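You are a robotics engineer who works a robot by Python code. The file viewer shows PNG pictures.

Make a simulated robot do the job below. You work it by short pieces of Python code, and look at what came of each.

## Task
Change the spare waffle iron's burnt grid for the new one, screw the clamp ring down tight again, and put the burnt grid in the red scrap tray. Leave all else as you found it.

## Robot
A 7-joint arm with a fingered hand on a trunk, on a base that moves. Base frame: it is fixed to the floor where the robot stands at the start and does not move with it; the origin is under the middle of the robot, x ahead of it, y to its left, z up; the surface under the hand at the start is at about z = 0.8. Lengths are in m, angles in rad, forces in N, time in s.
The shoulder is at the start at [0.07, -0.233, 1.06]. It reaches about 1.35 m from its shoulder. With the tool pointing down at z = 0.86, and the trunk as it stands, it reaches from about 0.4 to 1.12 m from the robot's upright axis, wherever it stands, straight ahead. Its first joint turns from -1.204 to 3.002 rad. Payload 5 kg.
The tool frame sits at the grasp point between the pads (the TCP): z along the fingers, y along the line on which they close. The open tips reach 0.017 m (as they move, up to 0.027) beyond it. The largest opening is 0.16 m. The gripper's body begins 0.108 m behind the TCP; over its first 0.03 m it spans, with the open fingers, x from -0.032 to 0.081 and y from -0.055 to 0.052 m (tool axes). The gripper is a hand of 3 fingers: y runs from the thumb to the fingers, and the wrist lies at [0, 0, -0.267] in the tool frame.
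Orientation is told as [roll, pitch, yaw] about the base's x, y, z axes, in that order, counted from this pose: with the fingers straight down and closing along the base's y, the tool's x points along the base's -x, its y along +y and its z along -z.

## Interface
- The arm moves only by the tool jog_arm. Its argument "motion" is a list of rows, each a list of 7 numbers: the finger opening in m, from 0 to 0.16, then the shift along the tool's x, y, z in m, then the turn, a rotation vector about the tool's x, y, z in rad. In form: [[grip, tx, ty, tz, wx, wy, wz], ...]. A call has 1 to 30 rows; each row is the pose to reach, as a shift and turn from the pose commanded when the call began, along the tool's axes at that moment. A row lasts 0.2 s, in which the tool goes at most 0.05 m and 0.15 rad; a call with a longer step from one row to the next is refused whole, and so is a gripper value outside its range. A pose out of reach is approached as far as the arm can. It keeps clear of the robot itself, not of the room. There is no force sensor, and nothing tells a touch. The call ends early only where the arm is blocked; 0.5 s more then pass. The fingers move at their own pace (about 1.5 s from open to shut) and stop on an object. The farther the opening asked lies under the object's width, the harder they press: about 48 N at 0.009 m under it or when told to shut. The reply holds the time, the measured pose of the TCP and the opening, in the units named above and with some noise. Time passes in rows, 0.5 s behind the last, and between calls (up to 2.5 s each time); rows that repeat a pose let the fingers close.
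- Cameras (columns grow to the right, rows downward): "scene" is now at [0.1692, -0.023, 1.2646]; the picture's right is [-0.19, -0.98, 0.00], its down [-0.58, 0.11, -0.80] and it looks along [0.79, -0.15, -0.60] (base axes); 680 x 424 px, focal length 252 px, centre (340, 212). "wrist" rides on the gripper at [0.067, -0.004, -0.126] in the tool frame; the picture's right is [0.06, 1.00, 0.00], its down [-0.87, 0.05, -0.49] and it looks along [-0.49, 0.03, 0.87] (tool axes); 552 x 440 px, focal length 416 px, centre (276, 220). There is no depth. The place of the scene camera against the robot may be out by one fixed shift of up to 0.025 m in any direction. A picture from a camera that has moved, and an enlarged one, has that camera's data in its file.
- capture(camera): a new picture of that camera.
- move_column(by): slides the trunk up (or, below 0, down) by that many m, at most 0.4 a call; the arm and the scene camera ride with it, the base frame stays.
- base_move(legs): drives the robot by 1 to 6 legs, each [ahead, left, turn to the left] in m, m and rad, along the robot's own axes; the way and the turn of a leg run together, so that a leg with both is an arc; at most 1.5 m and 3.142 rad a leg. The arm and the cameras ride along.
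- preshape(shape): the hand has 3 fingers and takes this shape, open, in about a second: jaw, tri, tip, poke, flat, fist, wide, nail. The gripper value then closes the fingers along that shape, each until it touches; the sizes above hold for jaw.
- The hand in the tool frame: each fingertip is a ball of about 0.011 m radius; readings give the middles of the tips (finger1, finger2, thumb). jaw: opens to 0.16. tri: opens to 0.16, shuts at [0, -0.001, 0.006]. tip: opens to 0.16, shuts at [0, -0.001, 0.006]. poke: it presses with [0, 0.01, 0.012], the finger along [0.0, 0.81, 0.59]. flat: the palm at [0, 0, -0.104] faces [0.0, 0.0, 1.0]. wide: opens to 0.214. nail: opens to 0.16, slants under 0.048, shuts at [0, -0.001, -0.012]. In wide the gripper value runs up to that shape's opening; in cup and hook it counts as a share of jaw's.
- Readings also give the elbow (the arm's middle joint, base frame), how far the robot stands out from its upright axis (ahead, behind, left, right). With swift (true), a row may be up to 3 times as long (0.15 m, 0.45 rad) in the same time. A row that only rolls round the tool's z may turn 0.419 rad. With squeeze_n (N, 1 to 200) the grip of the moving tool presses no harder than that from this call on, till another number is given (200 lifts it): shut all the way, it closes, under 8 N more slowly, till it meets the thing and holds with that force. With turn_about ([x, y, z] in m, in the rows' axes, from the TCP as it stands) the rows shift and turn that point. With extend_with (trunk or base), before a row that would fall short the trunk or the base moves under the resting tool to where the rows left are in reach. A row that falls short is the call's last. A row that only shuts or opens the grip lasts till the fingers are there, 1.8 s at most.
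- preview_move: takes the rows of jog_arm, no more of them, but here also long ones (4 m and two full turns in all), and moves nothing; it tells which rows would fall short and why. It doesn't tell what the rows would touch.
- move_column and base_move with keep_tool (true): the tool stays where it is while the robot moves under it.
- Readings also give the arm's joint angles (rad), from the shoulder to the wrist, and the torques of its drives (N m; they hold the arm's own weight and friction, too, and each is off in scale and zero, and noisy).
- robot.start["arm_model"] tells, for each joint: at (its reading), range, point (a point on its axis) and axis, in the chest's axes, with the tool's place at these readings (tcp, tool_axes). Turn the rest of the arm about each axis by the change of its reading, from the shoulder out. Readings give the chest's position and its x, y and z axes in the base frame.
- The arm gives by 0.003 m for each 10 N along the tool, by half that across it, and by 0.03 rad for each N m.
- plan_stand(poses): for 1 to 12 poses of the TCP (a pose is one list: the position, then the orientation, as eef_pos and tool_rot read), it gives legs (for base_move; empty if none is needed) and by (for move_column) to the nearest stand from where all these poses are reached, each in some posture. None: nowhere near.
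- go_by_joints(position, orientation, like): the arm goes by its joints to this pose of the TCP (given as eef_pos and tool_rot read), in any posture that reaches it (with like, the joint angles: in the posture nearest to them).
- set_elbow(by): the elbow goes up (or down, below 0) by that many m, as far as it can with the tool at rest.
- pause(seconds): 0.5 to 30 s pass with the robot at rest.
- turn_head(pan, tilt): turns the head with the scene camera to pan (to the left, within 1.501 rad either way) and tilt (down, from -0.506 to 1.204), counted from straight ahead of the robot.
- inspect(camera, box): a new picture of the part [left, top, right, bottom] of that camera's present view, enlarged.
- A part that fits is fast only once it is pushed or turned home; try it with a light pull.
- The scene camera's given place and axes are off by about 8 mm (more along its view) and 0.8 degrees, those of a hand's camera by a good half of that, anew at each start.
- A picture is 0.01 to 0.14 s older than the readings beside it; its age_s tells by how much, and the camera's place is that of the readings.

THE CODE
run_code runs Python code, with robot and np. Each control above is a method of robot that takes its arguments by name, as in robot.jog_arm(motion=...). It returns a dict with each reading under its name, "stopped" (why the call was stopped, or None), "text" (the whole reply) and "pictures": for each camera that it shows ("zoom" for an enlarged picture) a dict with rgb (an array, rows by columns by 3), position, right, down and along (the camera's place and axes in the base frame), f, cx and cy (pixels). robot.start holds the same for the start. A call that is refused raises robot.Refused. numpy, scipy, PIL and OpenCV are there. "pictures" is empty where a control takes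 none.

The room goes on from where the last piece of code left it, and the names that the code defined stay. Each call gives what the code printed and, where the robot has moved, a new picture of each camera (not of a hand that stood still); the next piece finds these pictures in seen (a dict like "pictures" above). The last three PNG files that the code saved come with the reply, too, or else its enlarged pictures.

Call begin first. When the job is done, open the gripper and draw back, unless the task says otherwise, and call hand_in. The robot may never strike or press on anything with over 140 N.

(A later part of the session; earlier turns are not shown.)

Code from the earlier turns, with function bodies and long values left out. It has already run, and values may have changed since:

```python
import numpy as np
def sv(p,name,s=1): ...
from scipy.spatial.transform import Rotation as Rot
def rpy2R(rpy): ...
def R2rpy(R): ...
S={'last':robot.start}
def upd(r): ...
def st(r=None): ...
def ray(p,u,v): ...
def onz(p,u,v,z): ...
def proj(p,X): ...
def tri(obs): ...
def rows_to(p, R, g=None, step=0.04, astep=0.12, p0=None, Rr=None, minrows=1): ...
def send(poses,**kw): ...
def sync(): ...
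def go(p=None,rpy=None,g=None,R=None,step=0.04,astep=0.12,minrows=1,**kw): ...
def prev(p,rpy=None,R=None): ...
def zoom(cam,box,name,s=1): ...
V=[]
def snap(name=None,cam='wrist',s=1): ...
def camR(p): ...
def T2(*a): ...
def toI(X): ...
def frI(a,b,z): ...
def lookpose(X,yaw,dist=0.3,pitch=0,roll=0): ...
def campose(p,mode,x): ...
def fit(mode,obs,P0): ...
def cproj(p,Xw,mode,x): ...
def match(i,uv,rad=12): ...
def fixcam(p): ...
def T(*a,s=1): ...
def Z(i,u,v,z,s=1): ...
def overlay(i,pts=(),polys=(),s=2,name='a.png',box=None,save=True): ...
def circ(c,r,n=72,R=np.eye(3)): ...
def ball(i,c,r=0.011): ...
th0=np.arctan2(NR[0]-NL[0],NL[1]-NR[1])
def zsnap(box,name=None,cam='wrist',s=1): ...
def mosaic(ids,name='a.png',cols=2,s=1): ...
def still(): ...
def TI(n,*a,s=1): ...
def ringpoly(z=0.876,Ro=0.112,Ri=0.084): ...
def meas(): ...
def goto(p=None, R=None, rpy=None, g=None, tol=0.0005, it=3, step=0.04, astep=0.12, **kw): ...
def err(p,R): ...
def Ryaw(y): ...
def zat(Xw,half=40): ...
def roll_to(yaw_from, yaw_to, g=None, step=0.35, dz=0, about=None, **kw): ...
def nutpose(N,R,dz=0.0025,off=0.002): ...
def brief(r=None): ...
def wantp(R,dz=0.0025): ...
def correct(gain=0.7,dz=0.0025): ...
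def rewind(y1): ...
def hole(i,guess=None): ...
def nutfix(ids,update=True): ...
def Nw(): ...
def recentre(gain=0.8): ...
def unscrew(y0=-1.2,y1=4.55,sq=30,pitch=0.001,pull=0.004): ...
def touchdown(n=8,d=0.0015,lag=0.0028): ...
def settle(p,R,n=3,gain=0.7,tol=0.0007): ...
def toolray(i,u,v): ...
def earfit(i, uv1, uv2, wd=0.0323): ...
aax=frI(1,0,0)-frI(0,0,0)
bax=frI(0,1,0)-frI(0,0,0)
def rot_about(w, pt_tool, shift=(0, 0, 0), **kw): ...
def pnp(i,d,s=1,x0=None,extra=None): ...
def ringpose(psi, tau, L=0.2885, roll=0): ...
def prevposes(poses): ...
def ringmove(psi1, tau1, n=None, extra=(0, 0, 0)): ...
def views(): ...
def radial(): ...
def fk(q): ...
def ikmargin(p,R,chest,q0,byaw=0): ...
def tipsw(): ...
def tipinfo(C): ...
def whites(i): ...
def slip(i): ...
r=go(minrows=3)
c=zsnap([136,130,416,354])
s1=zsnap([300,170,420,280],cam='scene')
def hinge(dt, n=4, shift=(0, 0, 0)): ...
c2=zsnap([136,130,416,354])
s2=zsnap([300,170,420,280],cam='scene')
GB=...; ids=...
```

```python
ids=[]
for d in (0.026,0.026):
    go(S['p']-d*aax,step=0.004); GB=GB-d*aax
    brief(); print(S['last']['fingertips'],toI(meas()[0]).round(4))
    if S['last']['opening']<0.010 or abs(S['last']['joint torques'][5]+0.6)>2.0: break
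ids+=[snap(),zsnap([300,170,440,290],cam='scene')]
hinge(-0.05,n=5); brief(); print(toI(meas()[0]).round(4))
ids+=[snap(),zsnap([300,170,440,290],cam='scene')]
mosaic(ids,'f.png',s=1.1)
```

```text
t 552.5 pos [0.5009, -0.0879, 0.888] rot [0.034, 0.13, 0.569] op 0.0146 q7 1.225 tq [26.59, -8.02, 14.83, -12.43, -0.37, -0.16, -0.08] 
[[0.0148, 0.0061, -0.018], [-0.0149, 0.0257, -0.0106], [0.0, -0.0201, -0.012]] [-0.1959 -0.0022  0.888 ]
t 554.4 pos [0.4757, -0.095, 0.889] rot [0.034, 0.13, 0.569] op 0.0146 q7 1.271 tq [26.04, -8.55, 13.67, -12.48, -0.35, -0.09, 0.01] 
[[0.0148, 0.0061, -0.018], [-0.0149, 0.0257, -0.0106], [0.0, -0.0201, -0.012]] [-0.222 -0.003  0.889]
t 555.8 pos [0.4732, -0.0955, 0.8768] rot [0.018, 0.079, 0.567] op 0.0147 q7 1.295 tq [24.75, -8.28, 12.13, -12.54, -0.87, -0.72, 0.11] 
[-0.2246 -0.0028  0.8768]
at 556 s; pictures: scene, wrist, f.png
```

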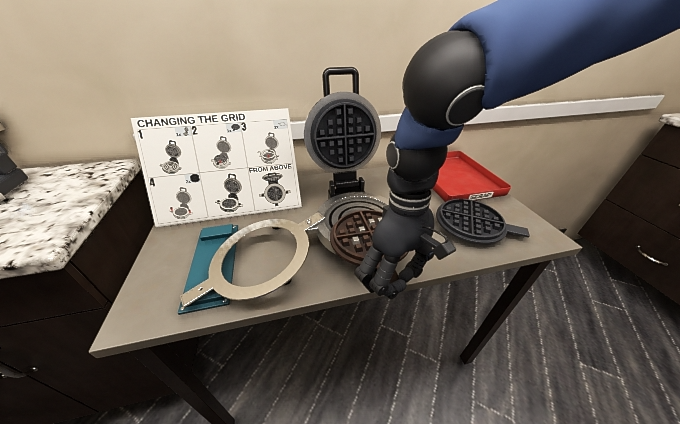

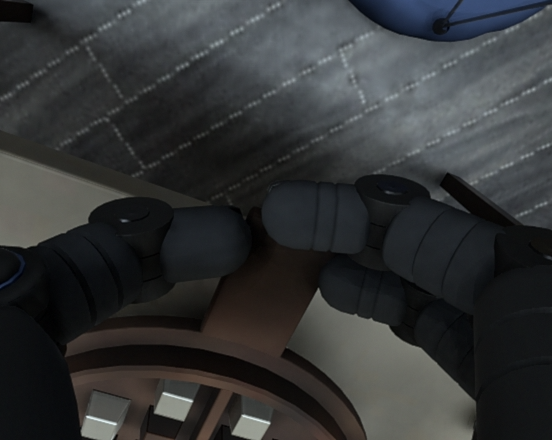

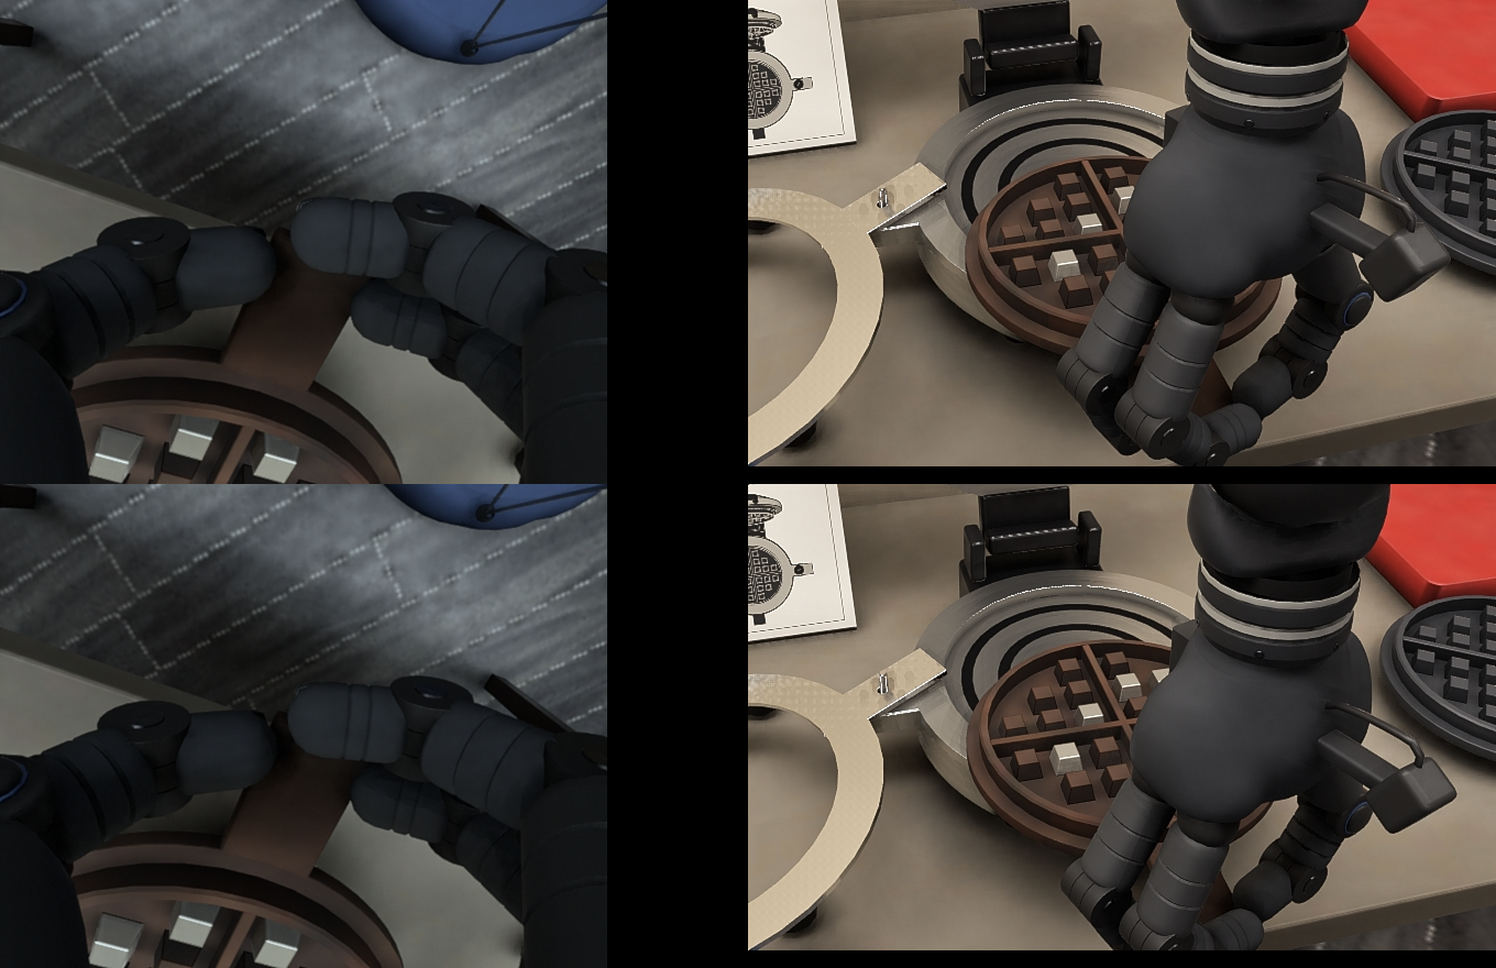

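```python
rot_about(-0.084*bax,np.array([-0.0075,0,-0.005]),shift=(0,0,-0.0095),astep=0.012); brief(); print(toI(meas()[0]).round(4))
ids=[snap(),zsnap([300,170,440,300],cam='scene')]
for g in (0.022,0.032,0.047): go(g=g,minrows=2)
ids+=[snap(),zsnap([300,170,440,300],cam='scene')]
go(S['p']+[0,0,0.03],step=0.01); go(S['p']+[0,0,0.08])
mosaic(ids,'f.png',s=0.9)
```

```text
t 557.6 pos [0.4737, -0.0943, 0.8673] rot [-0.007, 0.004, 0.565] op 0.015 q7 1.335 tq [24.96, -8.29, 11.22, -12.24, 0.05, -0.58, -0.01] 
[-0.2238 -0.0018  0.8673]
at 563 s; pictures: scene, wrist, f.png
```

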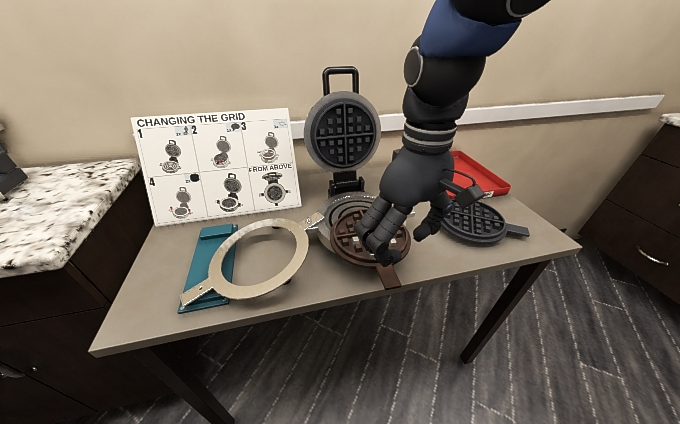

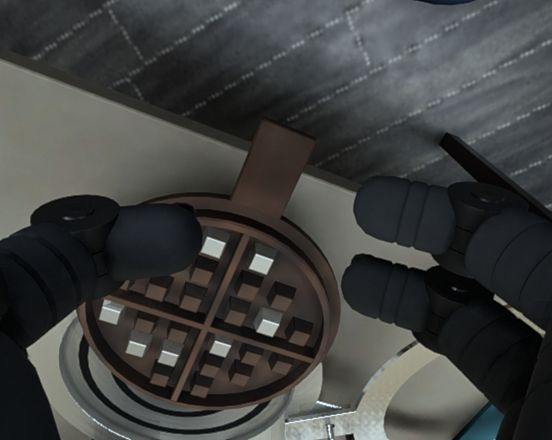

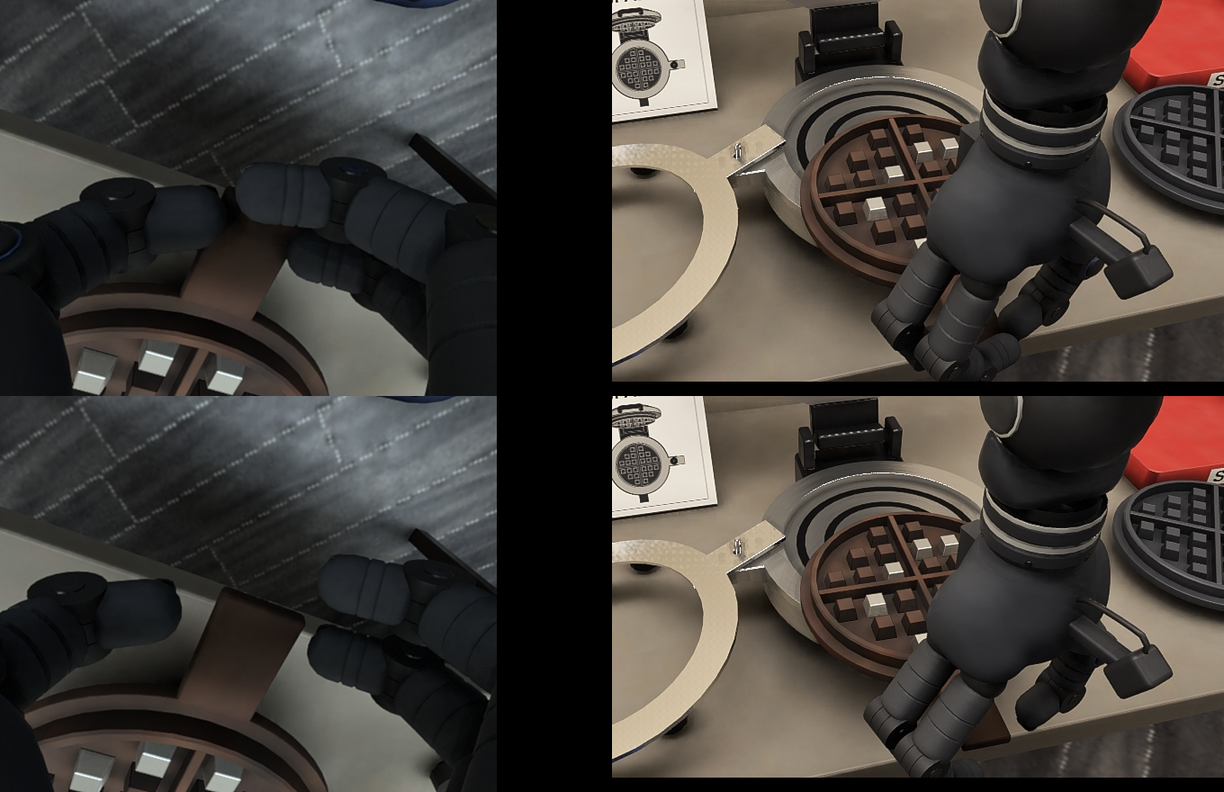

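```python
yB=th0-np.radians(60)
goto(frI(-0.083,0,0.98),Ryaw(th0+0.7),it=1)
r=upd(robot.preshape(shape='wide')); S['g']=0.214
go(g=0.205,minrows=2,squeeze_n=200); print(S['last']['opening'],S['last']['fingertips'])
goto(frI(-0.083,0,0.93),Ryaw(th0+0.7),it=1,step=0.02); g1=snap()
sync(); roll_to(th0+0.7,yB,step=0.3); g2=snap(); brief()
sv(V[g1],'f.png',2); sv(V[g2],'g.png',2); print(g1,g2)
```

```text
0.2044 [[0.015, 0.112, -0.0079], [-0.0151, 0.1114, -0.0081], [0.0, -0.1142, -0.0112]]
t 570.0 pos [0.6088, -0.0597, 0.9305] rot [0.001, 0.002, -0.8] op 0.2046 q7 2.438 tq [26.72, -5.46, 15.05, -14.81, -0.44, -0.71, 0.02] 
258 259
at 570 s; pictures: scene, wrist, f.png, g.png
```

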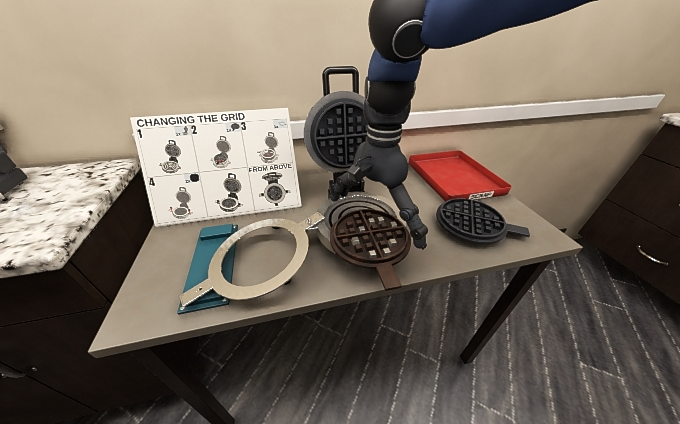

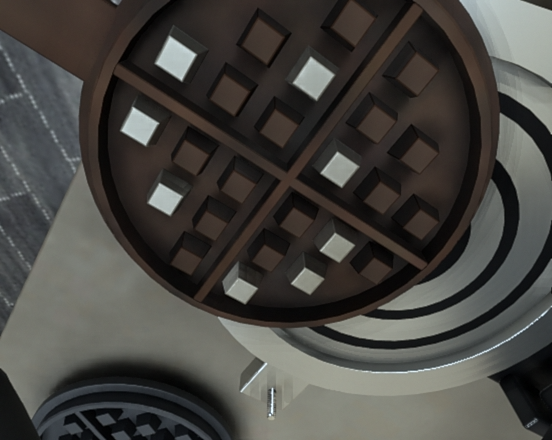

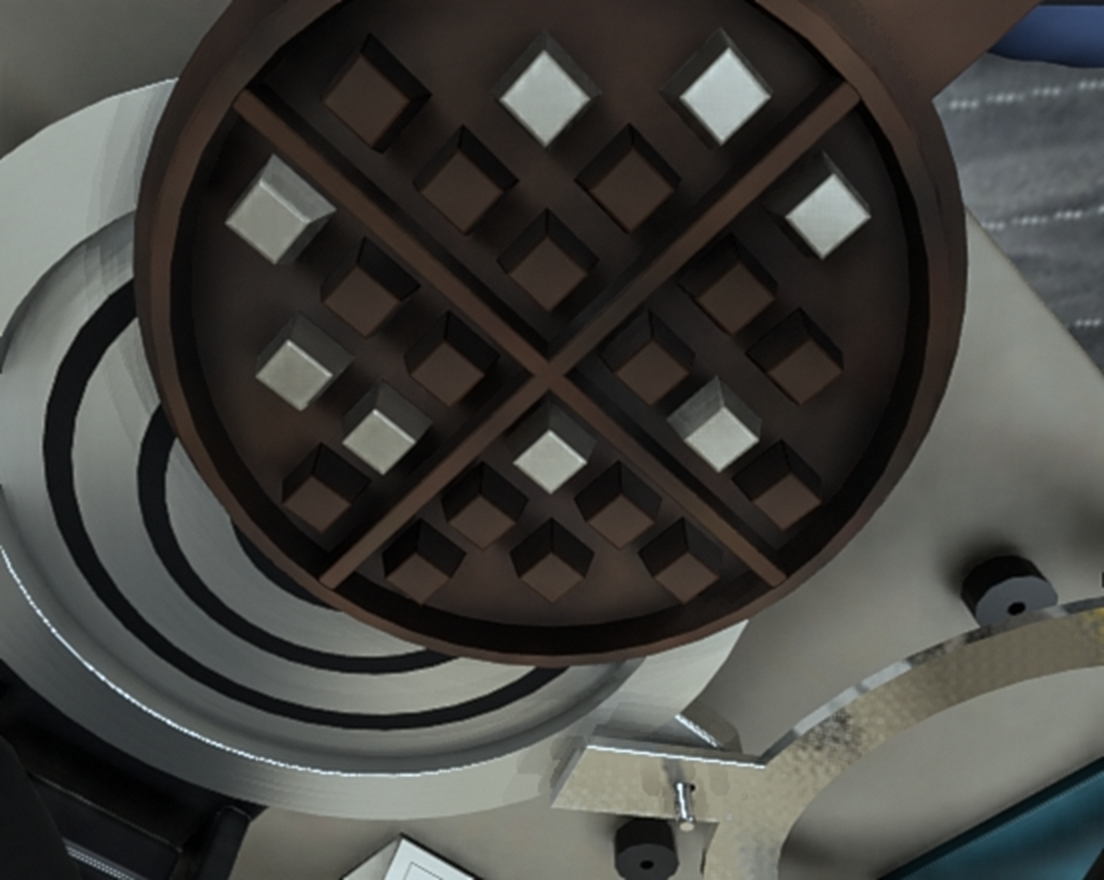

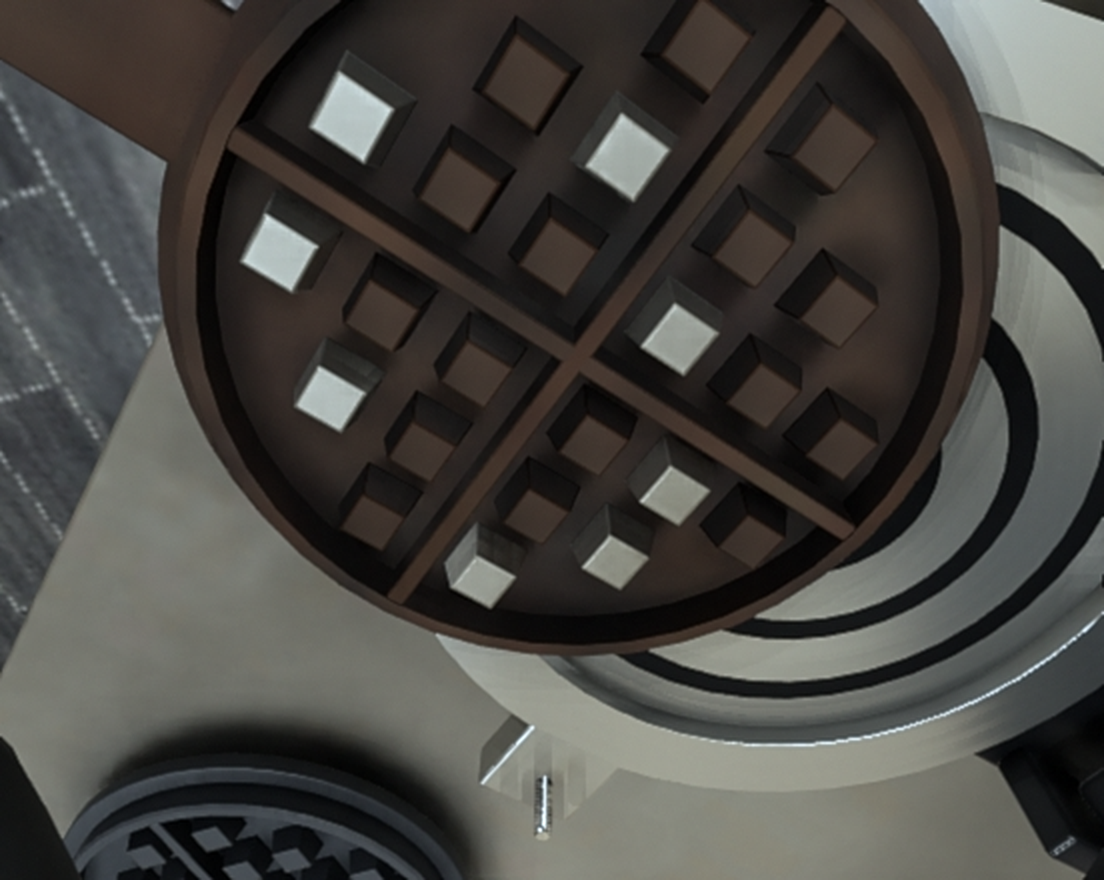

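```python
import inspect as _i
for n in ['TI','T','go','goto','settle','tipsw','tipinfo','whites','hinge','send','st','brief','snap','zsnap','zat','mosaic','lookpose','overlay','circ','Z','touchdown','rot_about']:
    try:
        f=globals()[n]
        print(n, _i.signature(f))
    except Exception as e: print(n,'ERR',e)
for nm,a,b in [('ctr',(258,549,378),(259,576,360)),('front',(258,855,93),(259,232,140)),('back',(258,326,583),(259,850,531)),('left',(258,778,580),(259,836,12)),('right',(258,241,100),(259,396,600))]:
    print(TI(nm,a,b,s=2))
st()
print(len(V))
```

```text
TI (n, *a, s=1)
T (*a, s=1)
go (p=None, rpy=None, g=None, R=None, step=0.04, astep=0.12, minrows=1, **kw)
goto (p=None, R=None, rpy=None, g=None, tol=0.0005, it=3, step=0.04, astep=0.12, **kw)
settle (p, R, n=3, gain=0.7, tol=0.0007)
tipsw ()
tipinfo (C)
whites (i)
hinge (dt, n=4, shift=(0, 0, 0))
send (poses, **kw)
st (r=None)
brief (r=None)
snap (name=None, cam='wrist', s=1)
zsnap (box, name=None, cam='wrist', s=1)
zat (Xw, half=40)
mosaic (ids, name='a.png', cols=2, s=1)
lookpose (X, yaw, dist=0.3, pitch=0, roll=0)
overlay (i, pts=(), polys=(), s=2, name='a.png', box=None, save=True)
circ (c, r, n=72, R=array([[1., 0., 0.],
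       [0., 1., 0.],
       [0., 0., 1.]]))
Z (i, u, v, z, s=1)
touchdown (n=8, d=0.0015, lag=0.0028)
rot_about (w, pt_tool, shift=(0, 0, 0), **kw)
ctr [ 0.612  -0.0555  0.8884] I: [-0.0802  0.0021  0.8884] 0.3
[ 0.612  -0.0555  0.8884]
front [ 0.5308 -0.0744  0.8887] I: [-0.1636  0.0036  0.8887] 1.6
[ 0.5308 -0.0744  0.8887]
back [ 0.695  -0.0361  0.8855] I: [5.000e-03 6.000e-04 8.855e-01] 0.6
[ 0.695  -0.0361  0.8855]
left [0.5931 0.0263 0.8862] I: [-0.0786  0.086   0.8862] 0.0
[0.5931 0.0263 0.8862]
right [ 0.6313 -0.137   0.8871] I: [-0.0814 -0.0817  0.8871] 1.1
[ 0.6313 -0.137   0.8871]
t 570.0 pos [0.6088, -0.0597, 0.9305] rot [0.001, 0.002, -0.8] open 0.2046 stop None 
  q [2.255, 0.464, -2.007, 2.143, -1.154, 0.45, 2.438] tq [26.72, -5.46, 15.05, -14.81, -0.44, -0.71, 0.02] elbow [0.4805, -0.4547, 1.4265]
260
at 570 s; pictures: none, as the robot has not moved
```

```python
i=snap('a.png','scene',2); j=snap('b.png','wrist',2); print(i,j)
print(S['p'],R2rpy(S['R']),S['g'])
r=S['last']
print({k:r[k] for k in r if k not in('text','pictures')})
```

```text
260 261
[ 0.609  -0.0585  0.9304] [-0.00260248 -0.00249542 -0.8051913 ] 0.205
{'stopped': None, 'time': 570.0, 'eef_pos': [0.6088, -0.0597, 0.9305], 'tool_rot': [0.001, 0.002, -0.8], 'opening': 0.2046, 'shape': 'wide', 'fingertips': [[0.0147, 0.1129, -0.0098], [-0.0153, 0.1129, -0.0092], [0.0004, -0.1151, -0.011]], 'joint angles': [2.255, 0.464, -2.007, 2.143, -1.154, 0.45, 2.438], 'joint torques': [26.72, -5.46, 15.05, -14.81, -0.44, -0.71, 0.02], 'elbow': [0.4805, -0.4547, 1.4265], "joints allow a turn about the tool's z of": [0.524, -5.585], 'trunk travel left (down, up)': [-0.498, 0.442], 'robot x, y, heading': [0.0022, -0.0039, -0.001], 'stands out': [0.717, 0.28, 0.28, 0.549], 'chest position': [0.004, -0.0027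, 1.108], 'chest axes': [[1.0, 0.0, -0.0042], [0.0, 1.0, 0.0031], [0.0042, -0.0031, 1.0]], 'head pan, tilt': [0.002, 0.648]}
at 570 s; pictures: a.png, b.png
```

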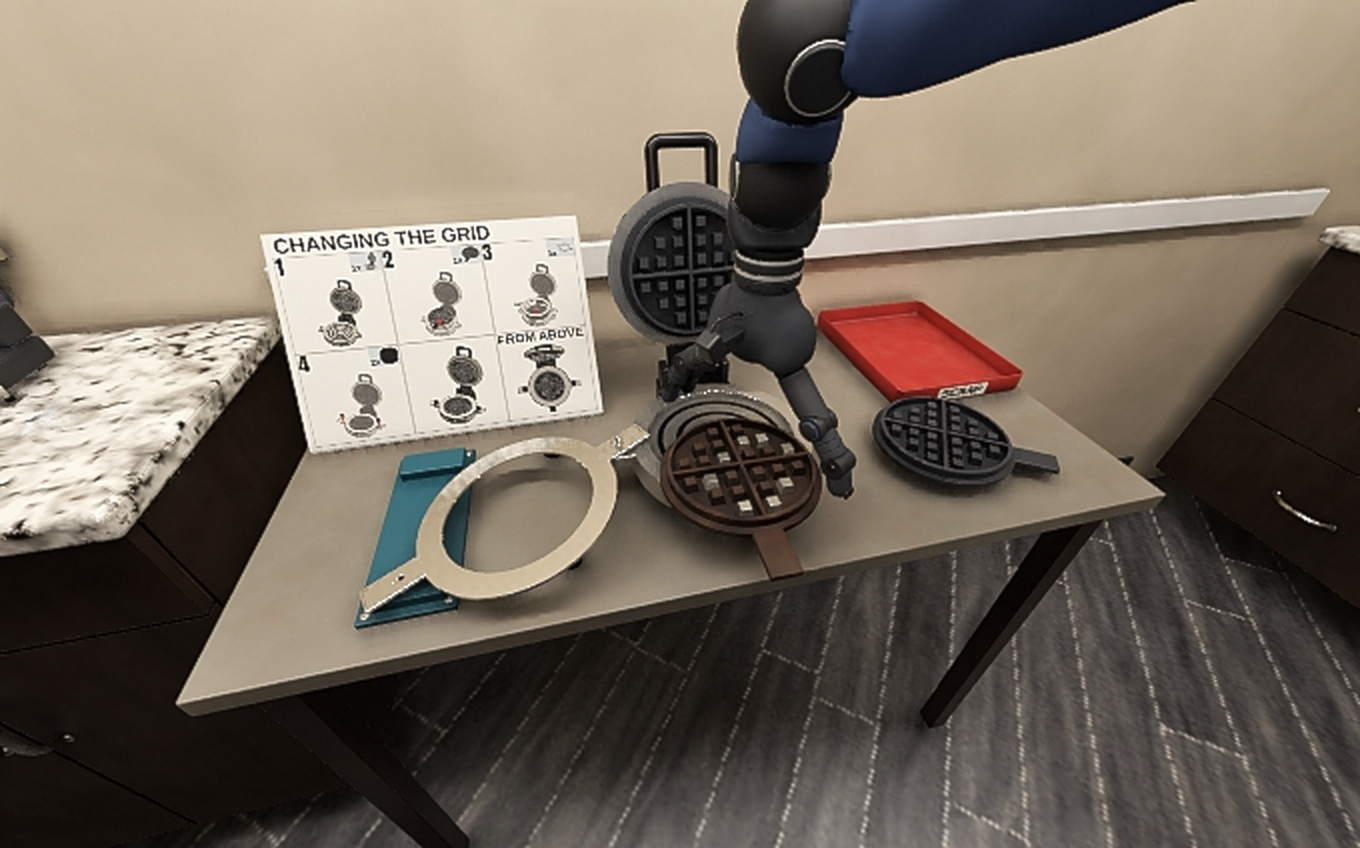

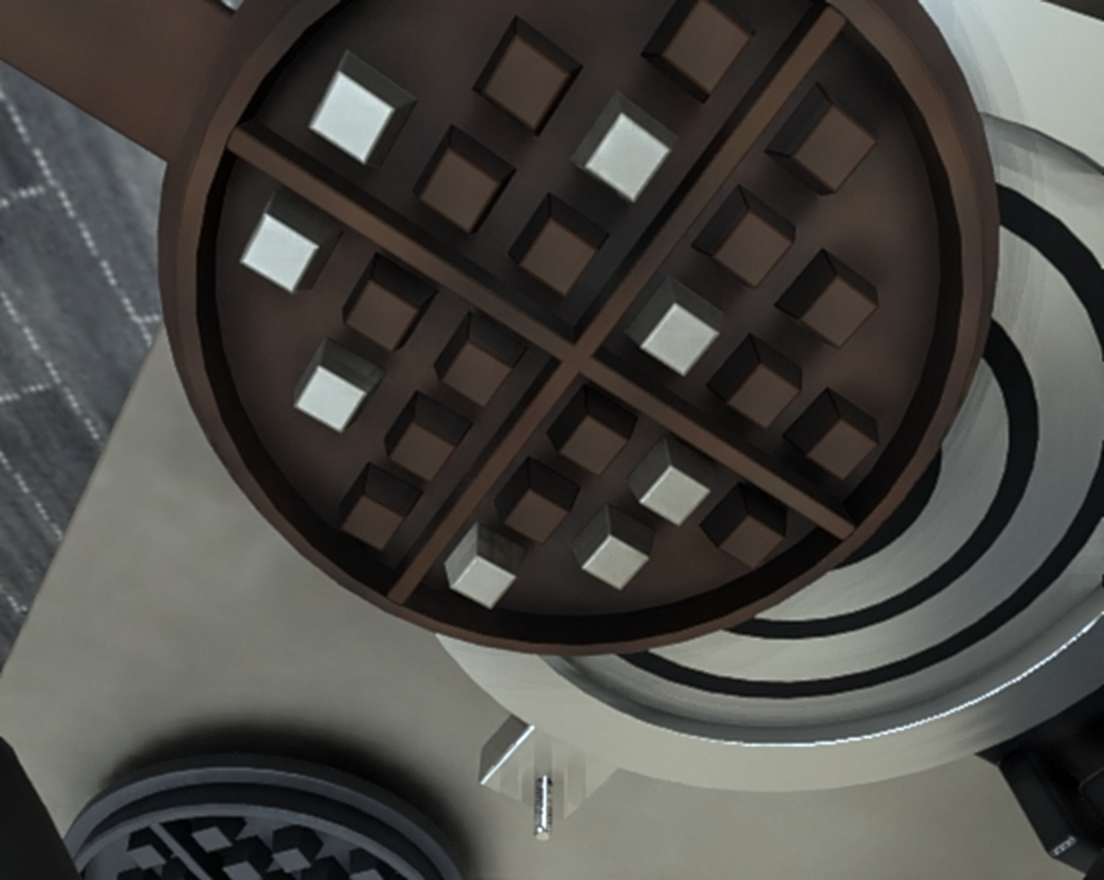

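```python
def Rx(a): 
    c,s=np.cos(a),np.sin(a); return np.array([[1,0,0],[0,c,-s],[0,s,c]])
GCB=np.array([0.6124,-0.0554])
RB=Ryaw(yB)@Rx(-0.0165)
print(RB@np.array([0,-0.115,-0.011]),RB@np.array([0,0.113,-0.0095]))
pB=np.array([*GCB,0.885])+RB@np.array([0,0.0008,0])
goto(pB,RB,it=3,g=0.205)
st(); print(tipsw())
pB[2]=0.8625
goto(pB,RB,it=2,g=0.205,step=0.008)
st(); print(tipsw())
tipinfo(np.array([*GCB,0.871]))
i=zsnap([290,160,450,300],'a.png','scene',1); j=snap('b.png','wrist',2); print(i,j)
```

```text
[-0.08267245 -0.08017752  0.00910109] [0.08099414 0.07854985 0.01136312]
t 571.8 pos [0.6131, -0.0538, 0.8863] rot [0.021, -0.001, -0.795] open 0.2046 stop None 
  q [2.196, 0.454, -2.032, 2.157, -1.119, 0.353, 2.457] tq [29.5, -7.89, 15.88, -13.7, -0.25, -0.71, -0.07] elbow [0.504, -0.4511, 1.4014]
[[ 0.68322783  0.03560309  0.89845386]
 [ 0.70424577  0.01419558  0.89788399]
 [ 0.5305014  -0.13425509  0.89488025]]
t 573.3 pos [0.6128, -0.0537, 0.863] rot [0.015, -0.003, -0.803] open 0.2047 stop None 
  q [2.159, 0.447, -2.04, 2.159, -1.115, 0.314, 2.466] tq [30.02, -5.83, 16.09, -13.22, -0.48, -0.61, -0.08] elbow [0.5124, -0.4464, 1.3851]
[[ 0.68367641  0.03520452  0.87444818]
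 [ 0.70452059  0.01362628  0.87393825]
 [ 0.52958559 -0.13344069  0.87227109]]
   tips z [0.8744 0.8739 0.8723] r [0.1153 0.1151 0.1138] tool y [0.1129, 0.1129, -0.1151]
262 263
at 573 s; pictures: scene, wrist, a.png, b.png
```

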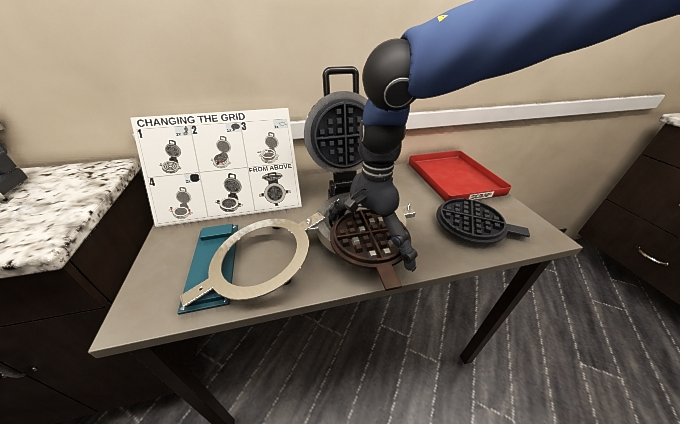

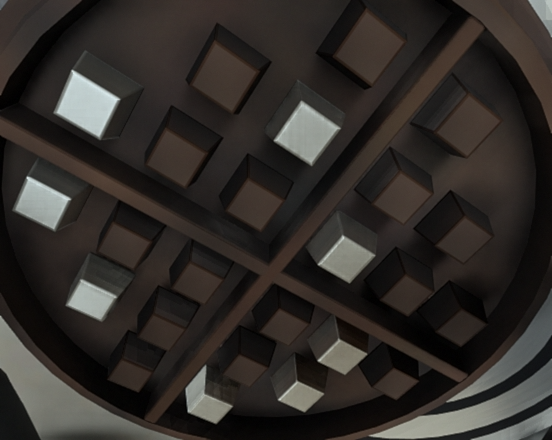

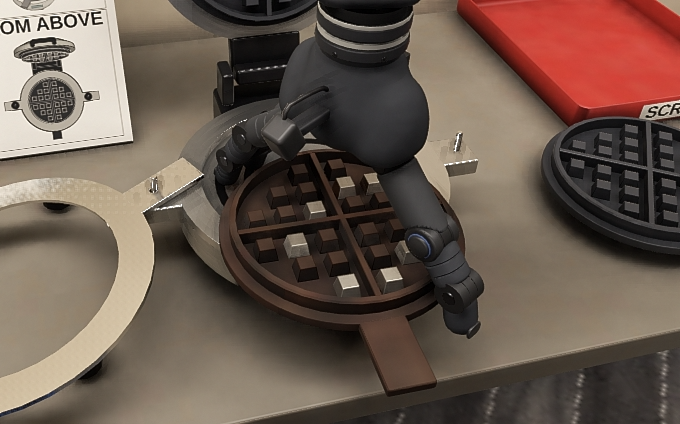

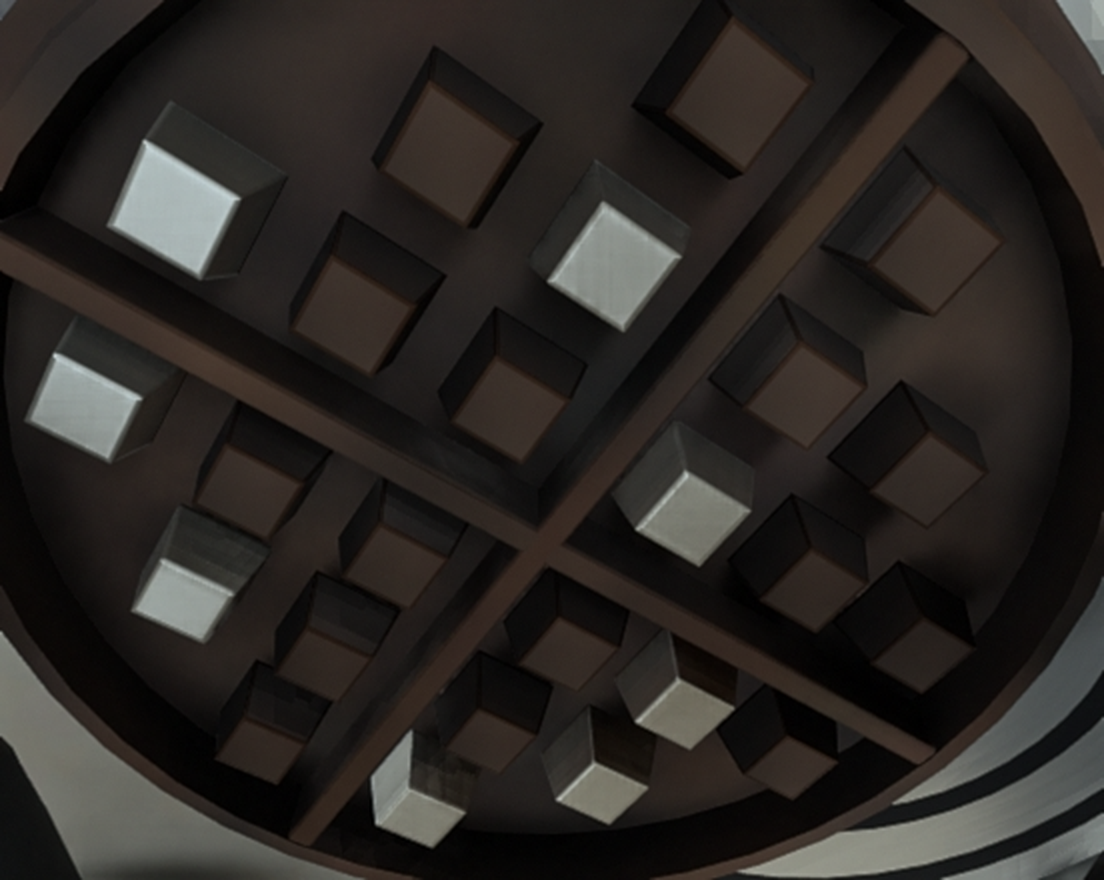

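```python
Cg=np.array([*GCB,0.871])
go(S['p']+np.array([-0.0003,-0.0005,0.0005]),g=0.197,minrows=3,squeeze_n=35); brief(); tipinfo(Cg)
go(S['p']+np.array([0,0,0.002]),g=0.189,minrows=3); brief(); tipinfo(Cg)
i=zsnap([310,180,430,285],'a.png','scene',1); j=snap('b.png','wrist',1); print(i,j)
```

```text
t 574.8 pos [0.6127, -0.0533, 0.865] rot [0.023, 0.0, -0.802] op 0.196 q7 2.466 tq [28.04, -7.98, 14.57, -12.2, -0.66, -0.6, 0.1] 
   tips z [0.8717 0.8727 0.8666] r [0.1097 0.1076 0.1038] tool y [0.1068, 0.1052, -0.1054]
t 576.1 pos [0.6124, -0.0551, 0.8653] rot [0.023, 0.002, -0.802] op 0.1942 q7 2.466 tq [27.76, -7.94, 15.36, -10.62, 0.82, -0.6, -0.12] 
   tips z [0.8712 0.8727 0.8656] r [0.1048 0.106  0.1019] tool y [0.1036, 0.1048, -0.1021]
264 265
at 576 s; pictures: scene, wrist, a.png, b.png
```

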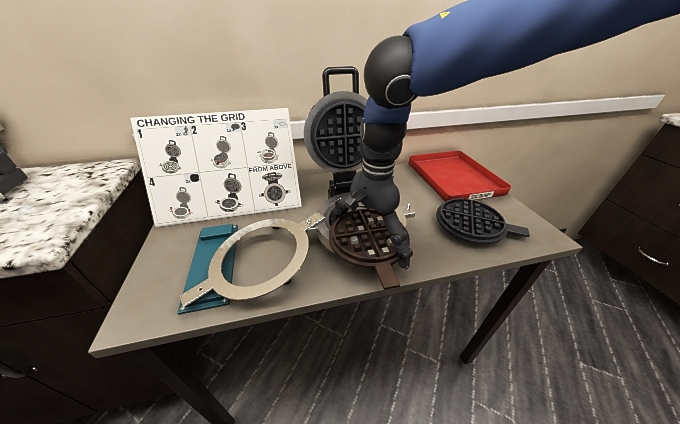

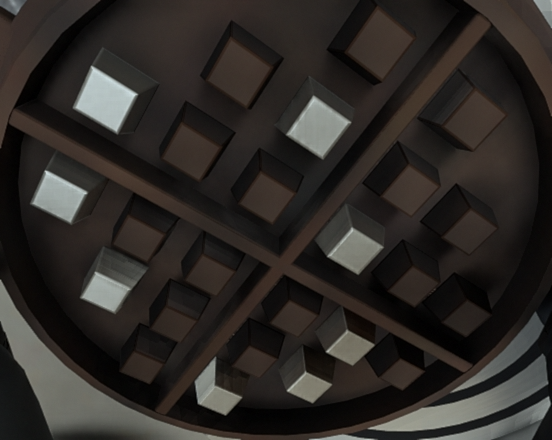

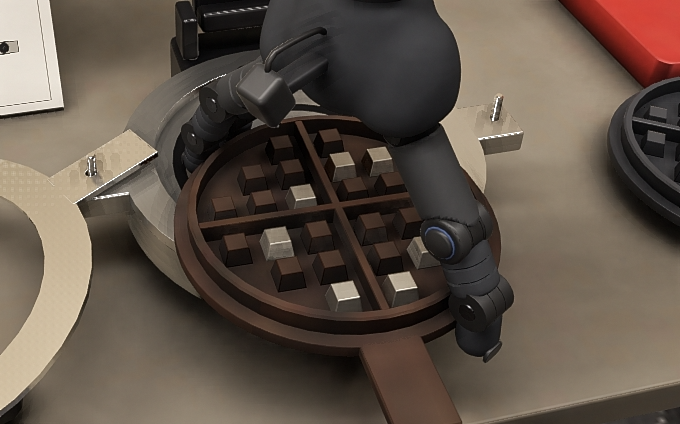

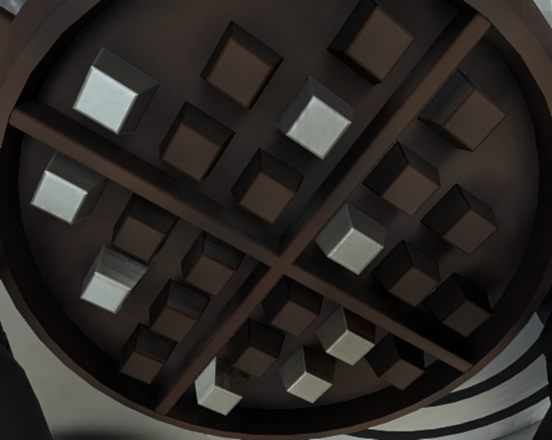

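```python
go(S['p']+np.array([0,0,0.003]),g=0.189,minrows=2); brief(); tipinfo(Cg); print(S['last']['fingertips'])
go(S['p']+np.array([0,0,0.002]),g=0.180,minrows=4); brief(); tipinfo(Cg); print(S['last']['fingertips'])
i=zsnap([310,180,430,285],'a.png','scene',1); j=snap('b.png','wrist',1); print(i,j)
```

```text
t 576.7 pos [0.6123, -0.0544, 0.8657] rot [0.023, 0.001, -0.805] op 0.1947 q7 2.47 tq [31.41, -6.87, 18.24, -13.68, 0.03, -0.62, -0.09] 
   tips z [0.8716 0.8731 0.8663] r [0.1053 0.1063 0.1018] tool y [0.1036, 0.1048, -0.1024]
[[0.0148, 0.1036, -0.0035], [-0.0154, 0.1048, -0.005], [-0.0006, -0.1024, -0.003]]
t 577.8 pos [0.6129, -0.0529, 0.8685] rot [0.017, -0.002, -0.801] op 0.1935 q7 2.468 tq [32.71, -6.75, 18.17, -15.16, -0.38, -0.61, -0.16] 
   tips z [0.8737 0.873  0.869 ] r [0.1069 0.1066 0.0981] tool y [0.1036, 0.1037, -0.1002]
[[0.0148, 0.1036, -0.0035], [-0.0153, 0.1037, -0.0027], [-0.0001, -0.1002, -0.0022]]
266 267
at 578 s; pictures: scene, wrist, a.png, b.png
```

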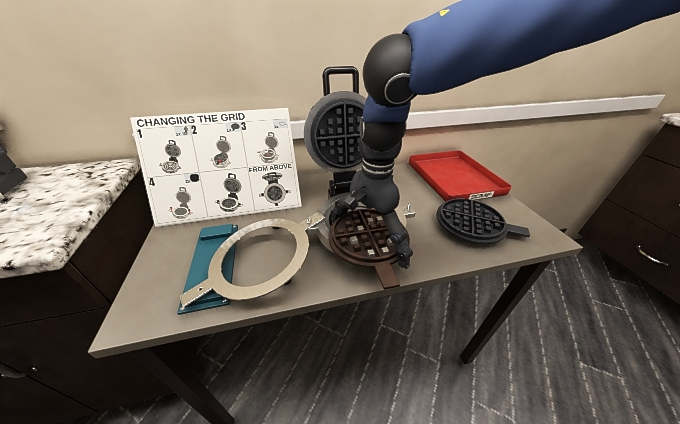

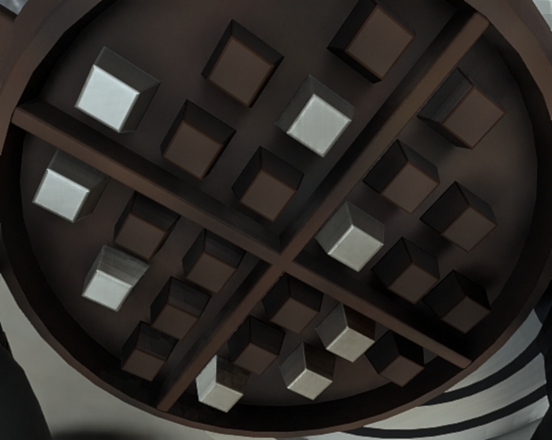

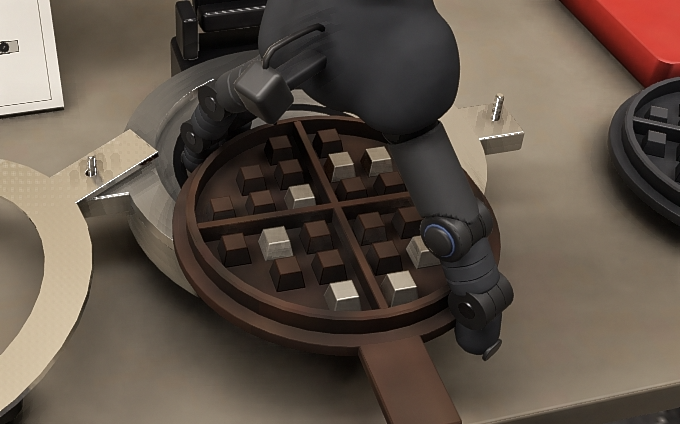

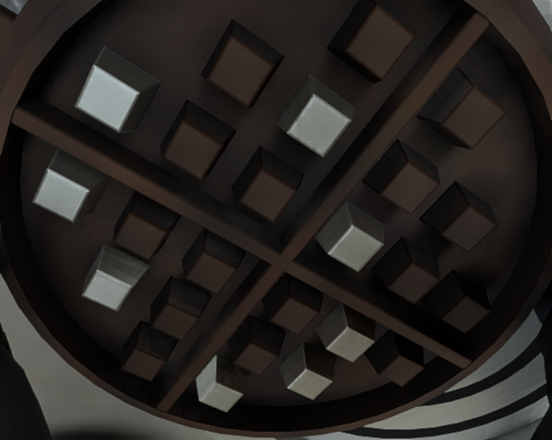

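```python
w0=whites(267); print(w0)
go(S['p']+np.array([0,0,0.010]),step=0.003); brief(); tipinfo(Cg); print(S['last']['fingertips'])
i=zsnap([310,180,430,285],'a.png','scene',1); j=snap(None,'wrist',1); print(i,j); print(whites(j))
```

```text
[(106.4, 97.6), (318.1, 124.6), (60.7, 194.4), (354.3, 247.3), (106.8, 289.5)]
t 579.1 pos [0.6134, -0.0545, 0.8799] rot [0.021, 0.002, -0.803] op 0.1796 q7 2.463 tq [30.03, -7.48, 16.54, -13.77, -0.03, -0.36, -0.15] 
   tips z [0.8824 0.8815 0.8767] r [0.1016 0.1007 0.0956] tool y [0.0992, 0.0982, -0.097]
[[0.0152, 0.0992, -0.0004], [-0.015, 0.0982, 0.0004], [-0.0005, -0.097, 0.0012]]
268 269
[(129.0, 95.3), (331.4, 113.5), (84.0, 190.1), (363.8, 225.5), (134.6, 273.5)]
at 579 s; pictures: scene, wrist, a.png
```

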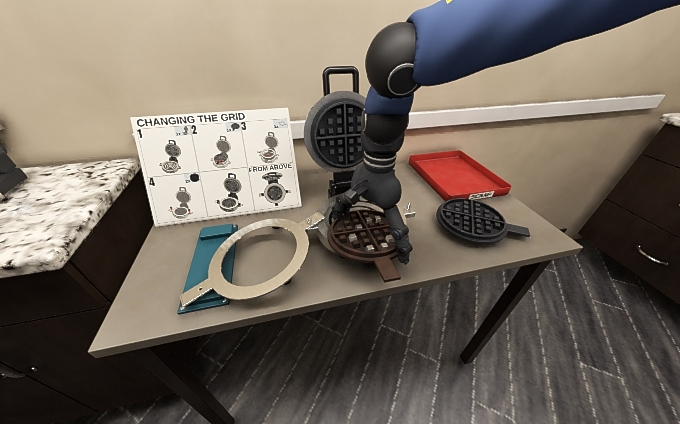

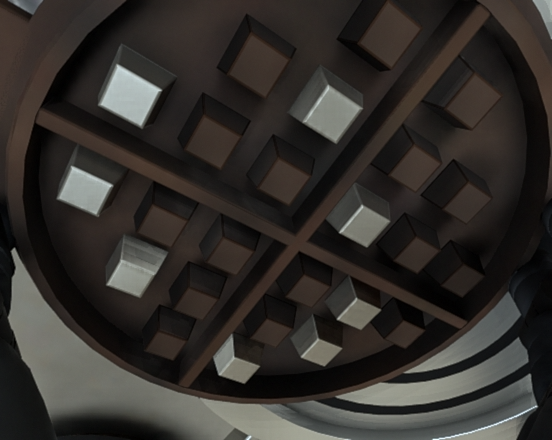

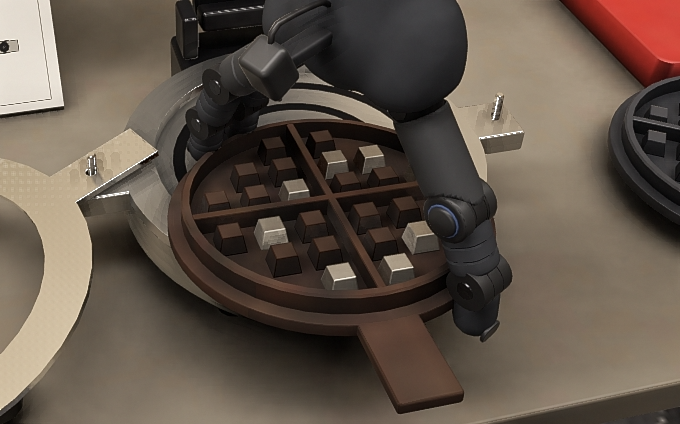

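```python
i=zsnap([325,190,375,240],'c.png','scene',1)
rot_about(np.array([-0.04,0,0]),np.array([0,0.099,0]),astep=0.01); brief(); tipinfo(Cg)
go(g=0.206,minrows=4); brief(); tipinfo(Cg)
i=zsnap([310,180,430,285],'a.png','scene',1); j=snap(None,'wrist',1); print(i,j); print(whites(j))
```

```text
t 580.4 pos [0.6139, -0.0529, 0.8905] rot [-0.011, -0.027, -0.804] op 0.1753 q7 2.464 tq [23.48, -8.12, 8.49, -7.56, -1.17, -0.19, 0.13] 
   tips z [0.8867 0.8877 0.8885] r [0.1002 0.099  0.0892] tool y [0.0961, 0.0953, -0.092]
t 582.1 pos [0.612, -0.0545, 0.883] rot [-0.015, -0.025, -0.804] op 0.2068 q7 2.466 tq [29.02, -6.94, 15.28, -13.97, -0.28, -0.79, 0.11] 
   tips z [0.8899 0.8909 0.8964] r [0.1156 0.1158 0.1146] tool y [0.1139, 0.1145, -0.1151]
271 272
[(134.9, 83.6), (320.9, 106.8), (94.7, 170.2), (355.5, 219.8), (135.0, 255.8)]
at 582 s; pictures: scene, wrist, c.png, a.png
```

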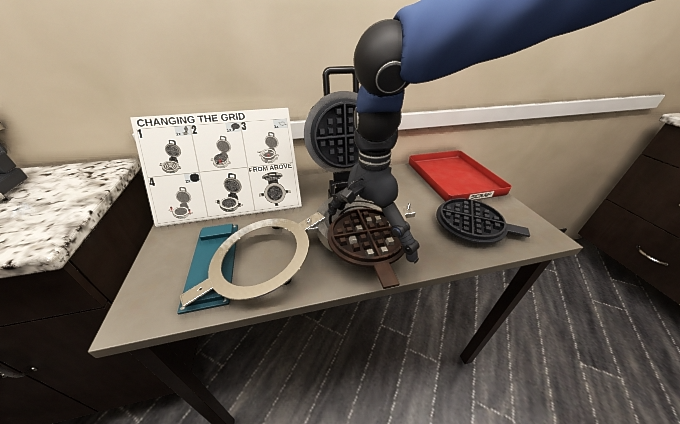

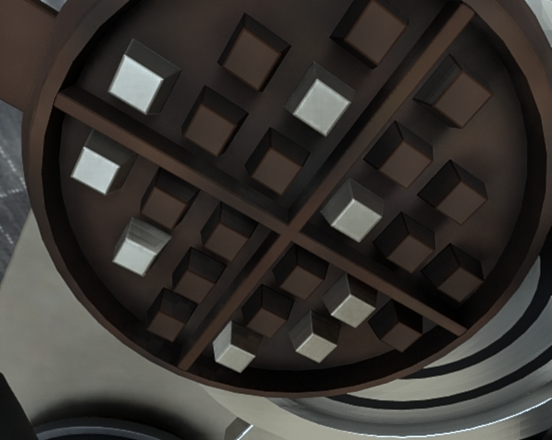

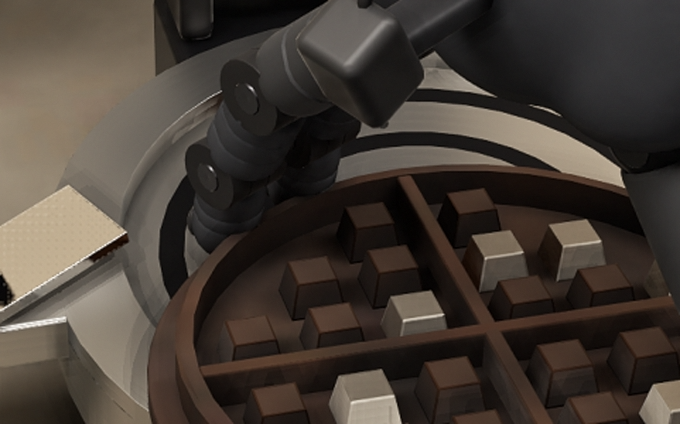

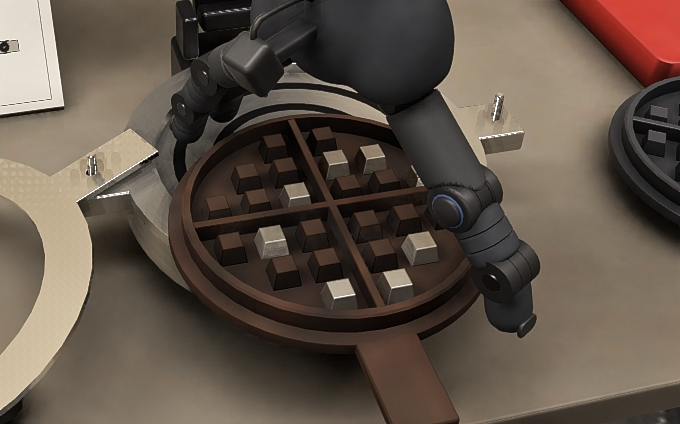

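```python
go(S['p']+np.array([0,0,0.05]),R=Ryaw(yB))
goto(np.array([0.56,-0.03,1.17]),Ryaw(0.0),it=1,g=0.19); st(); print(S['last']['fingertips'])
ids=[]
def sideview():
    pic=robot.capture(camera='scene')['pictures']['scene']
    X=np.array(S['last']['eef_pos'])+np.array([0,0,0.04])
    d=X-np.array(pic['position']); u=pic['cx']+pic['f']*d@np.array(pic['right'])/(d@np.array(pic['along'])); v=pic['cy']+pic['f']*d@np.array(pic['down'])/(d@np.array(pic['along']))
    return u,v
u,v=sideview(); print(u,v)
i=zsnap([int(u-96),int(v-60),int(u+96),int(v+60)],'a.png','scene',2)
```

```text
t 585.4 pos [0.5628, -0.0328, 1.1721] rot [0.004, 0.001, -0.001] open 0.1912 stop None 
  q [2.615, 0.415, -1.946, 2.0, -1.244, 0.888, 1.552] tq [21.65, -6.77, 12.13, -23.27, -0.41, -0.64, 0.08] elbow [0.3468, -0.4271, 1.5587]
[[0.0154, 0.1056, -0.0029], [-0.0148, 0.1055, -0.0025], [0.0003, -0.1071, -0.0045]]
360.2877290086976 104.26854350189559
at 585 s; pictures: scene, wrist, a.png
```

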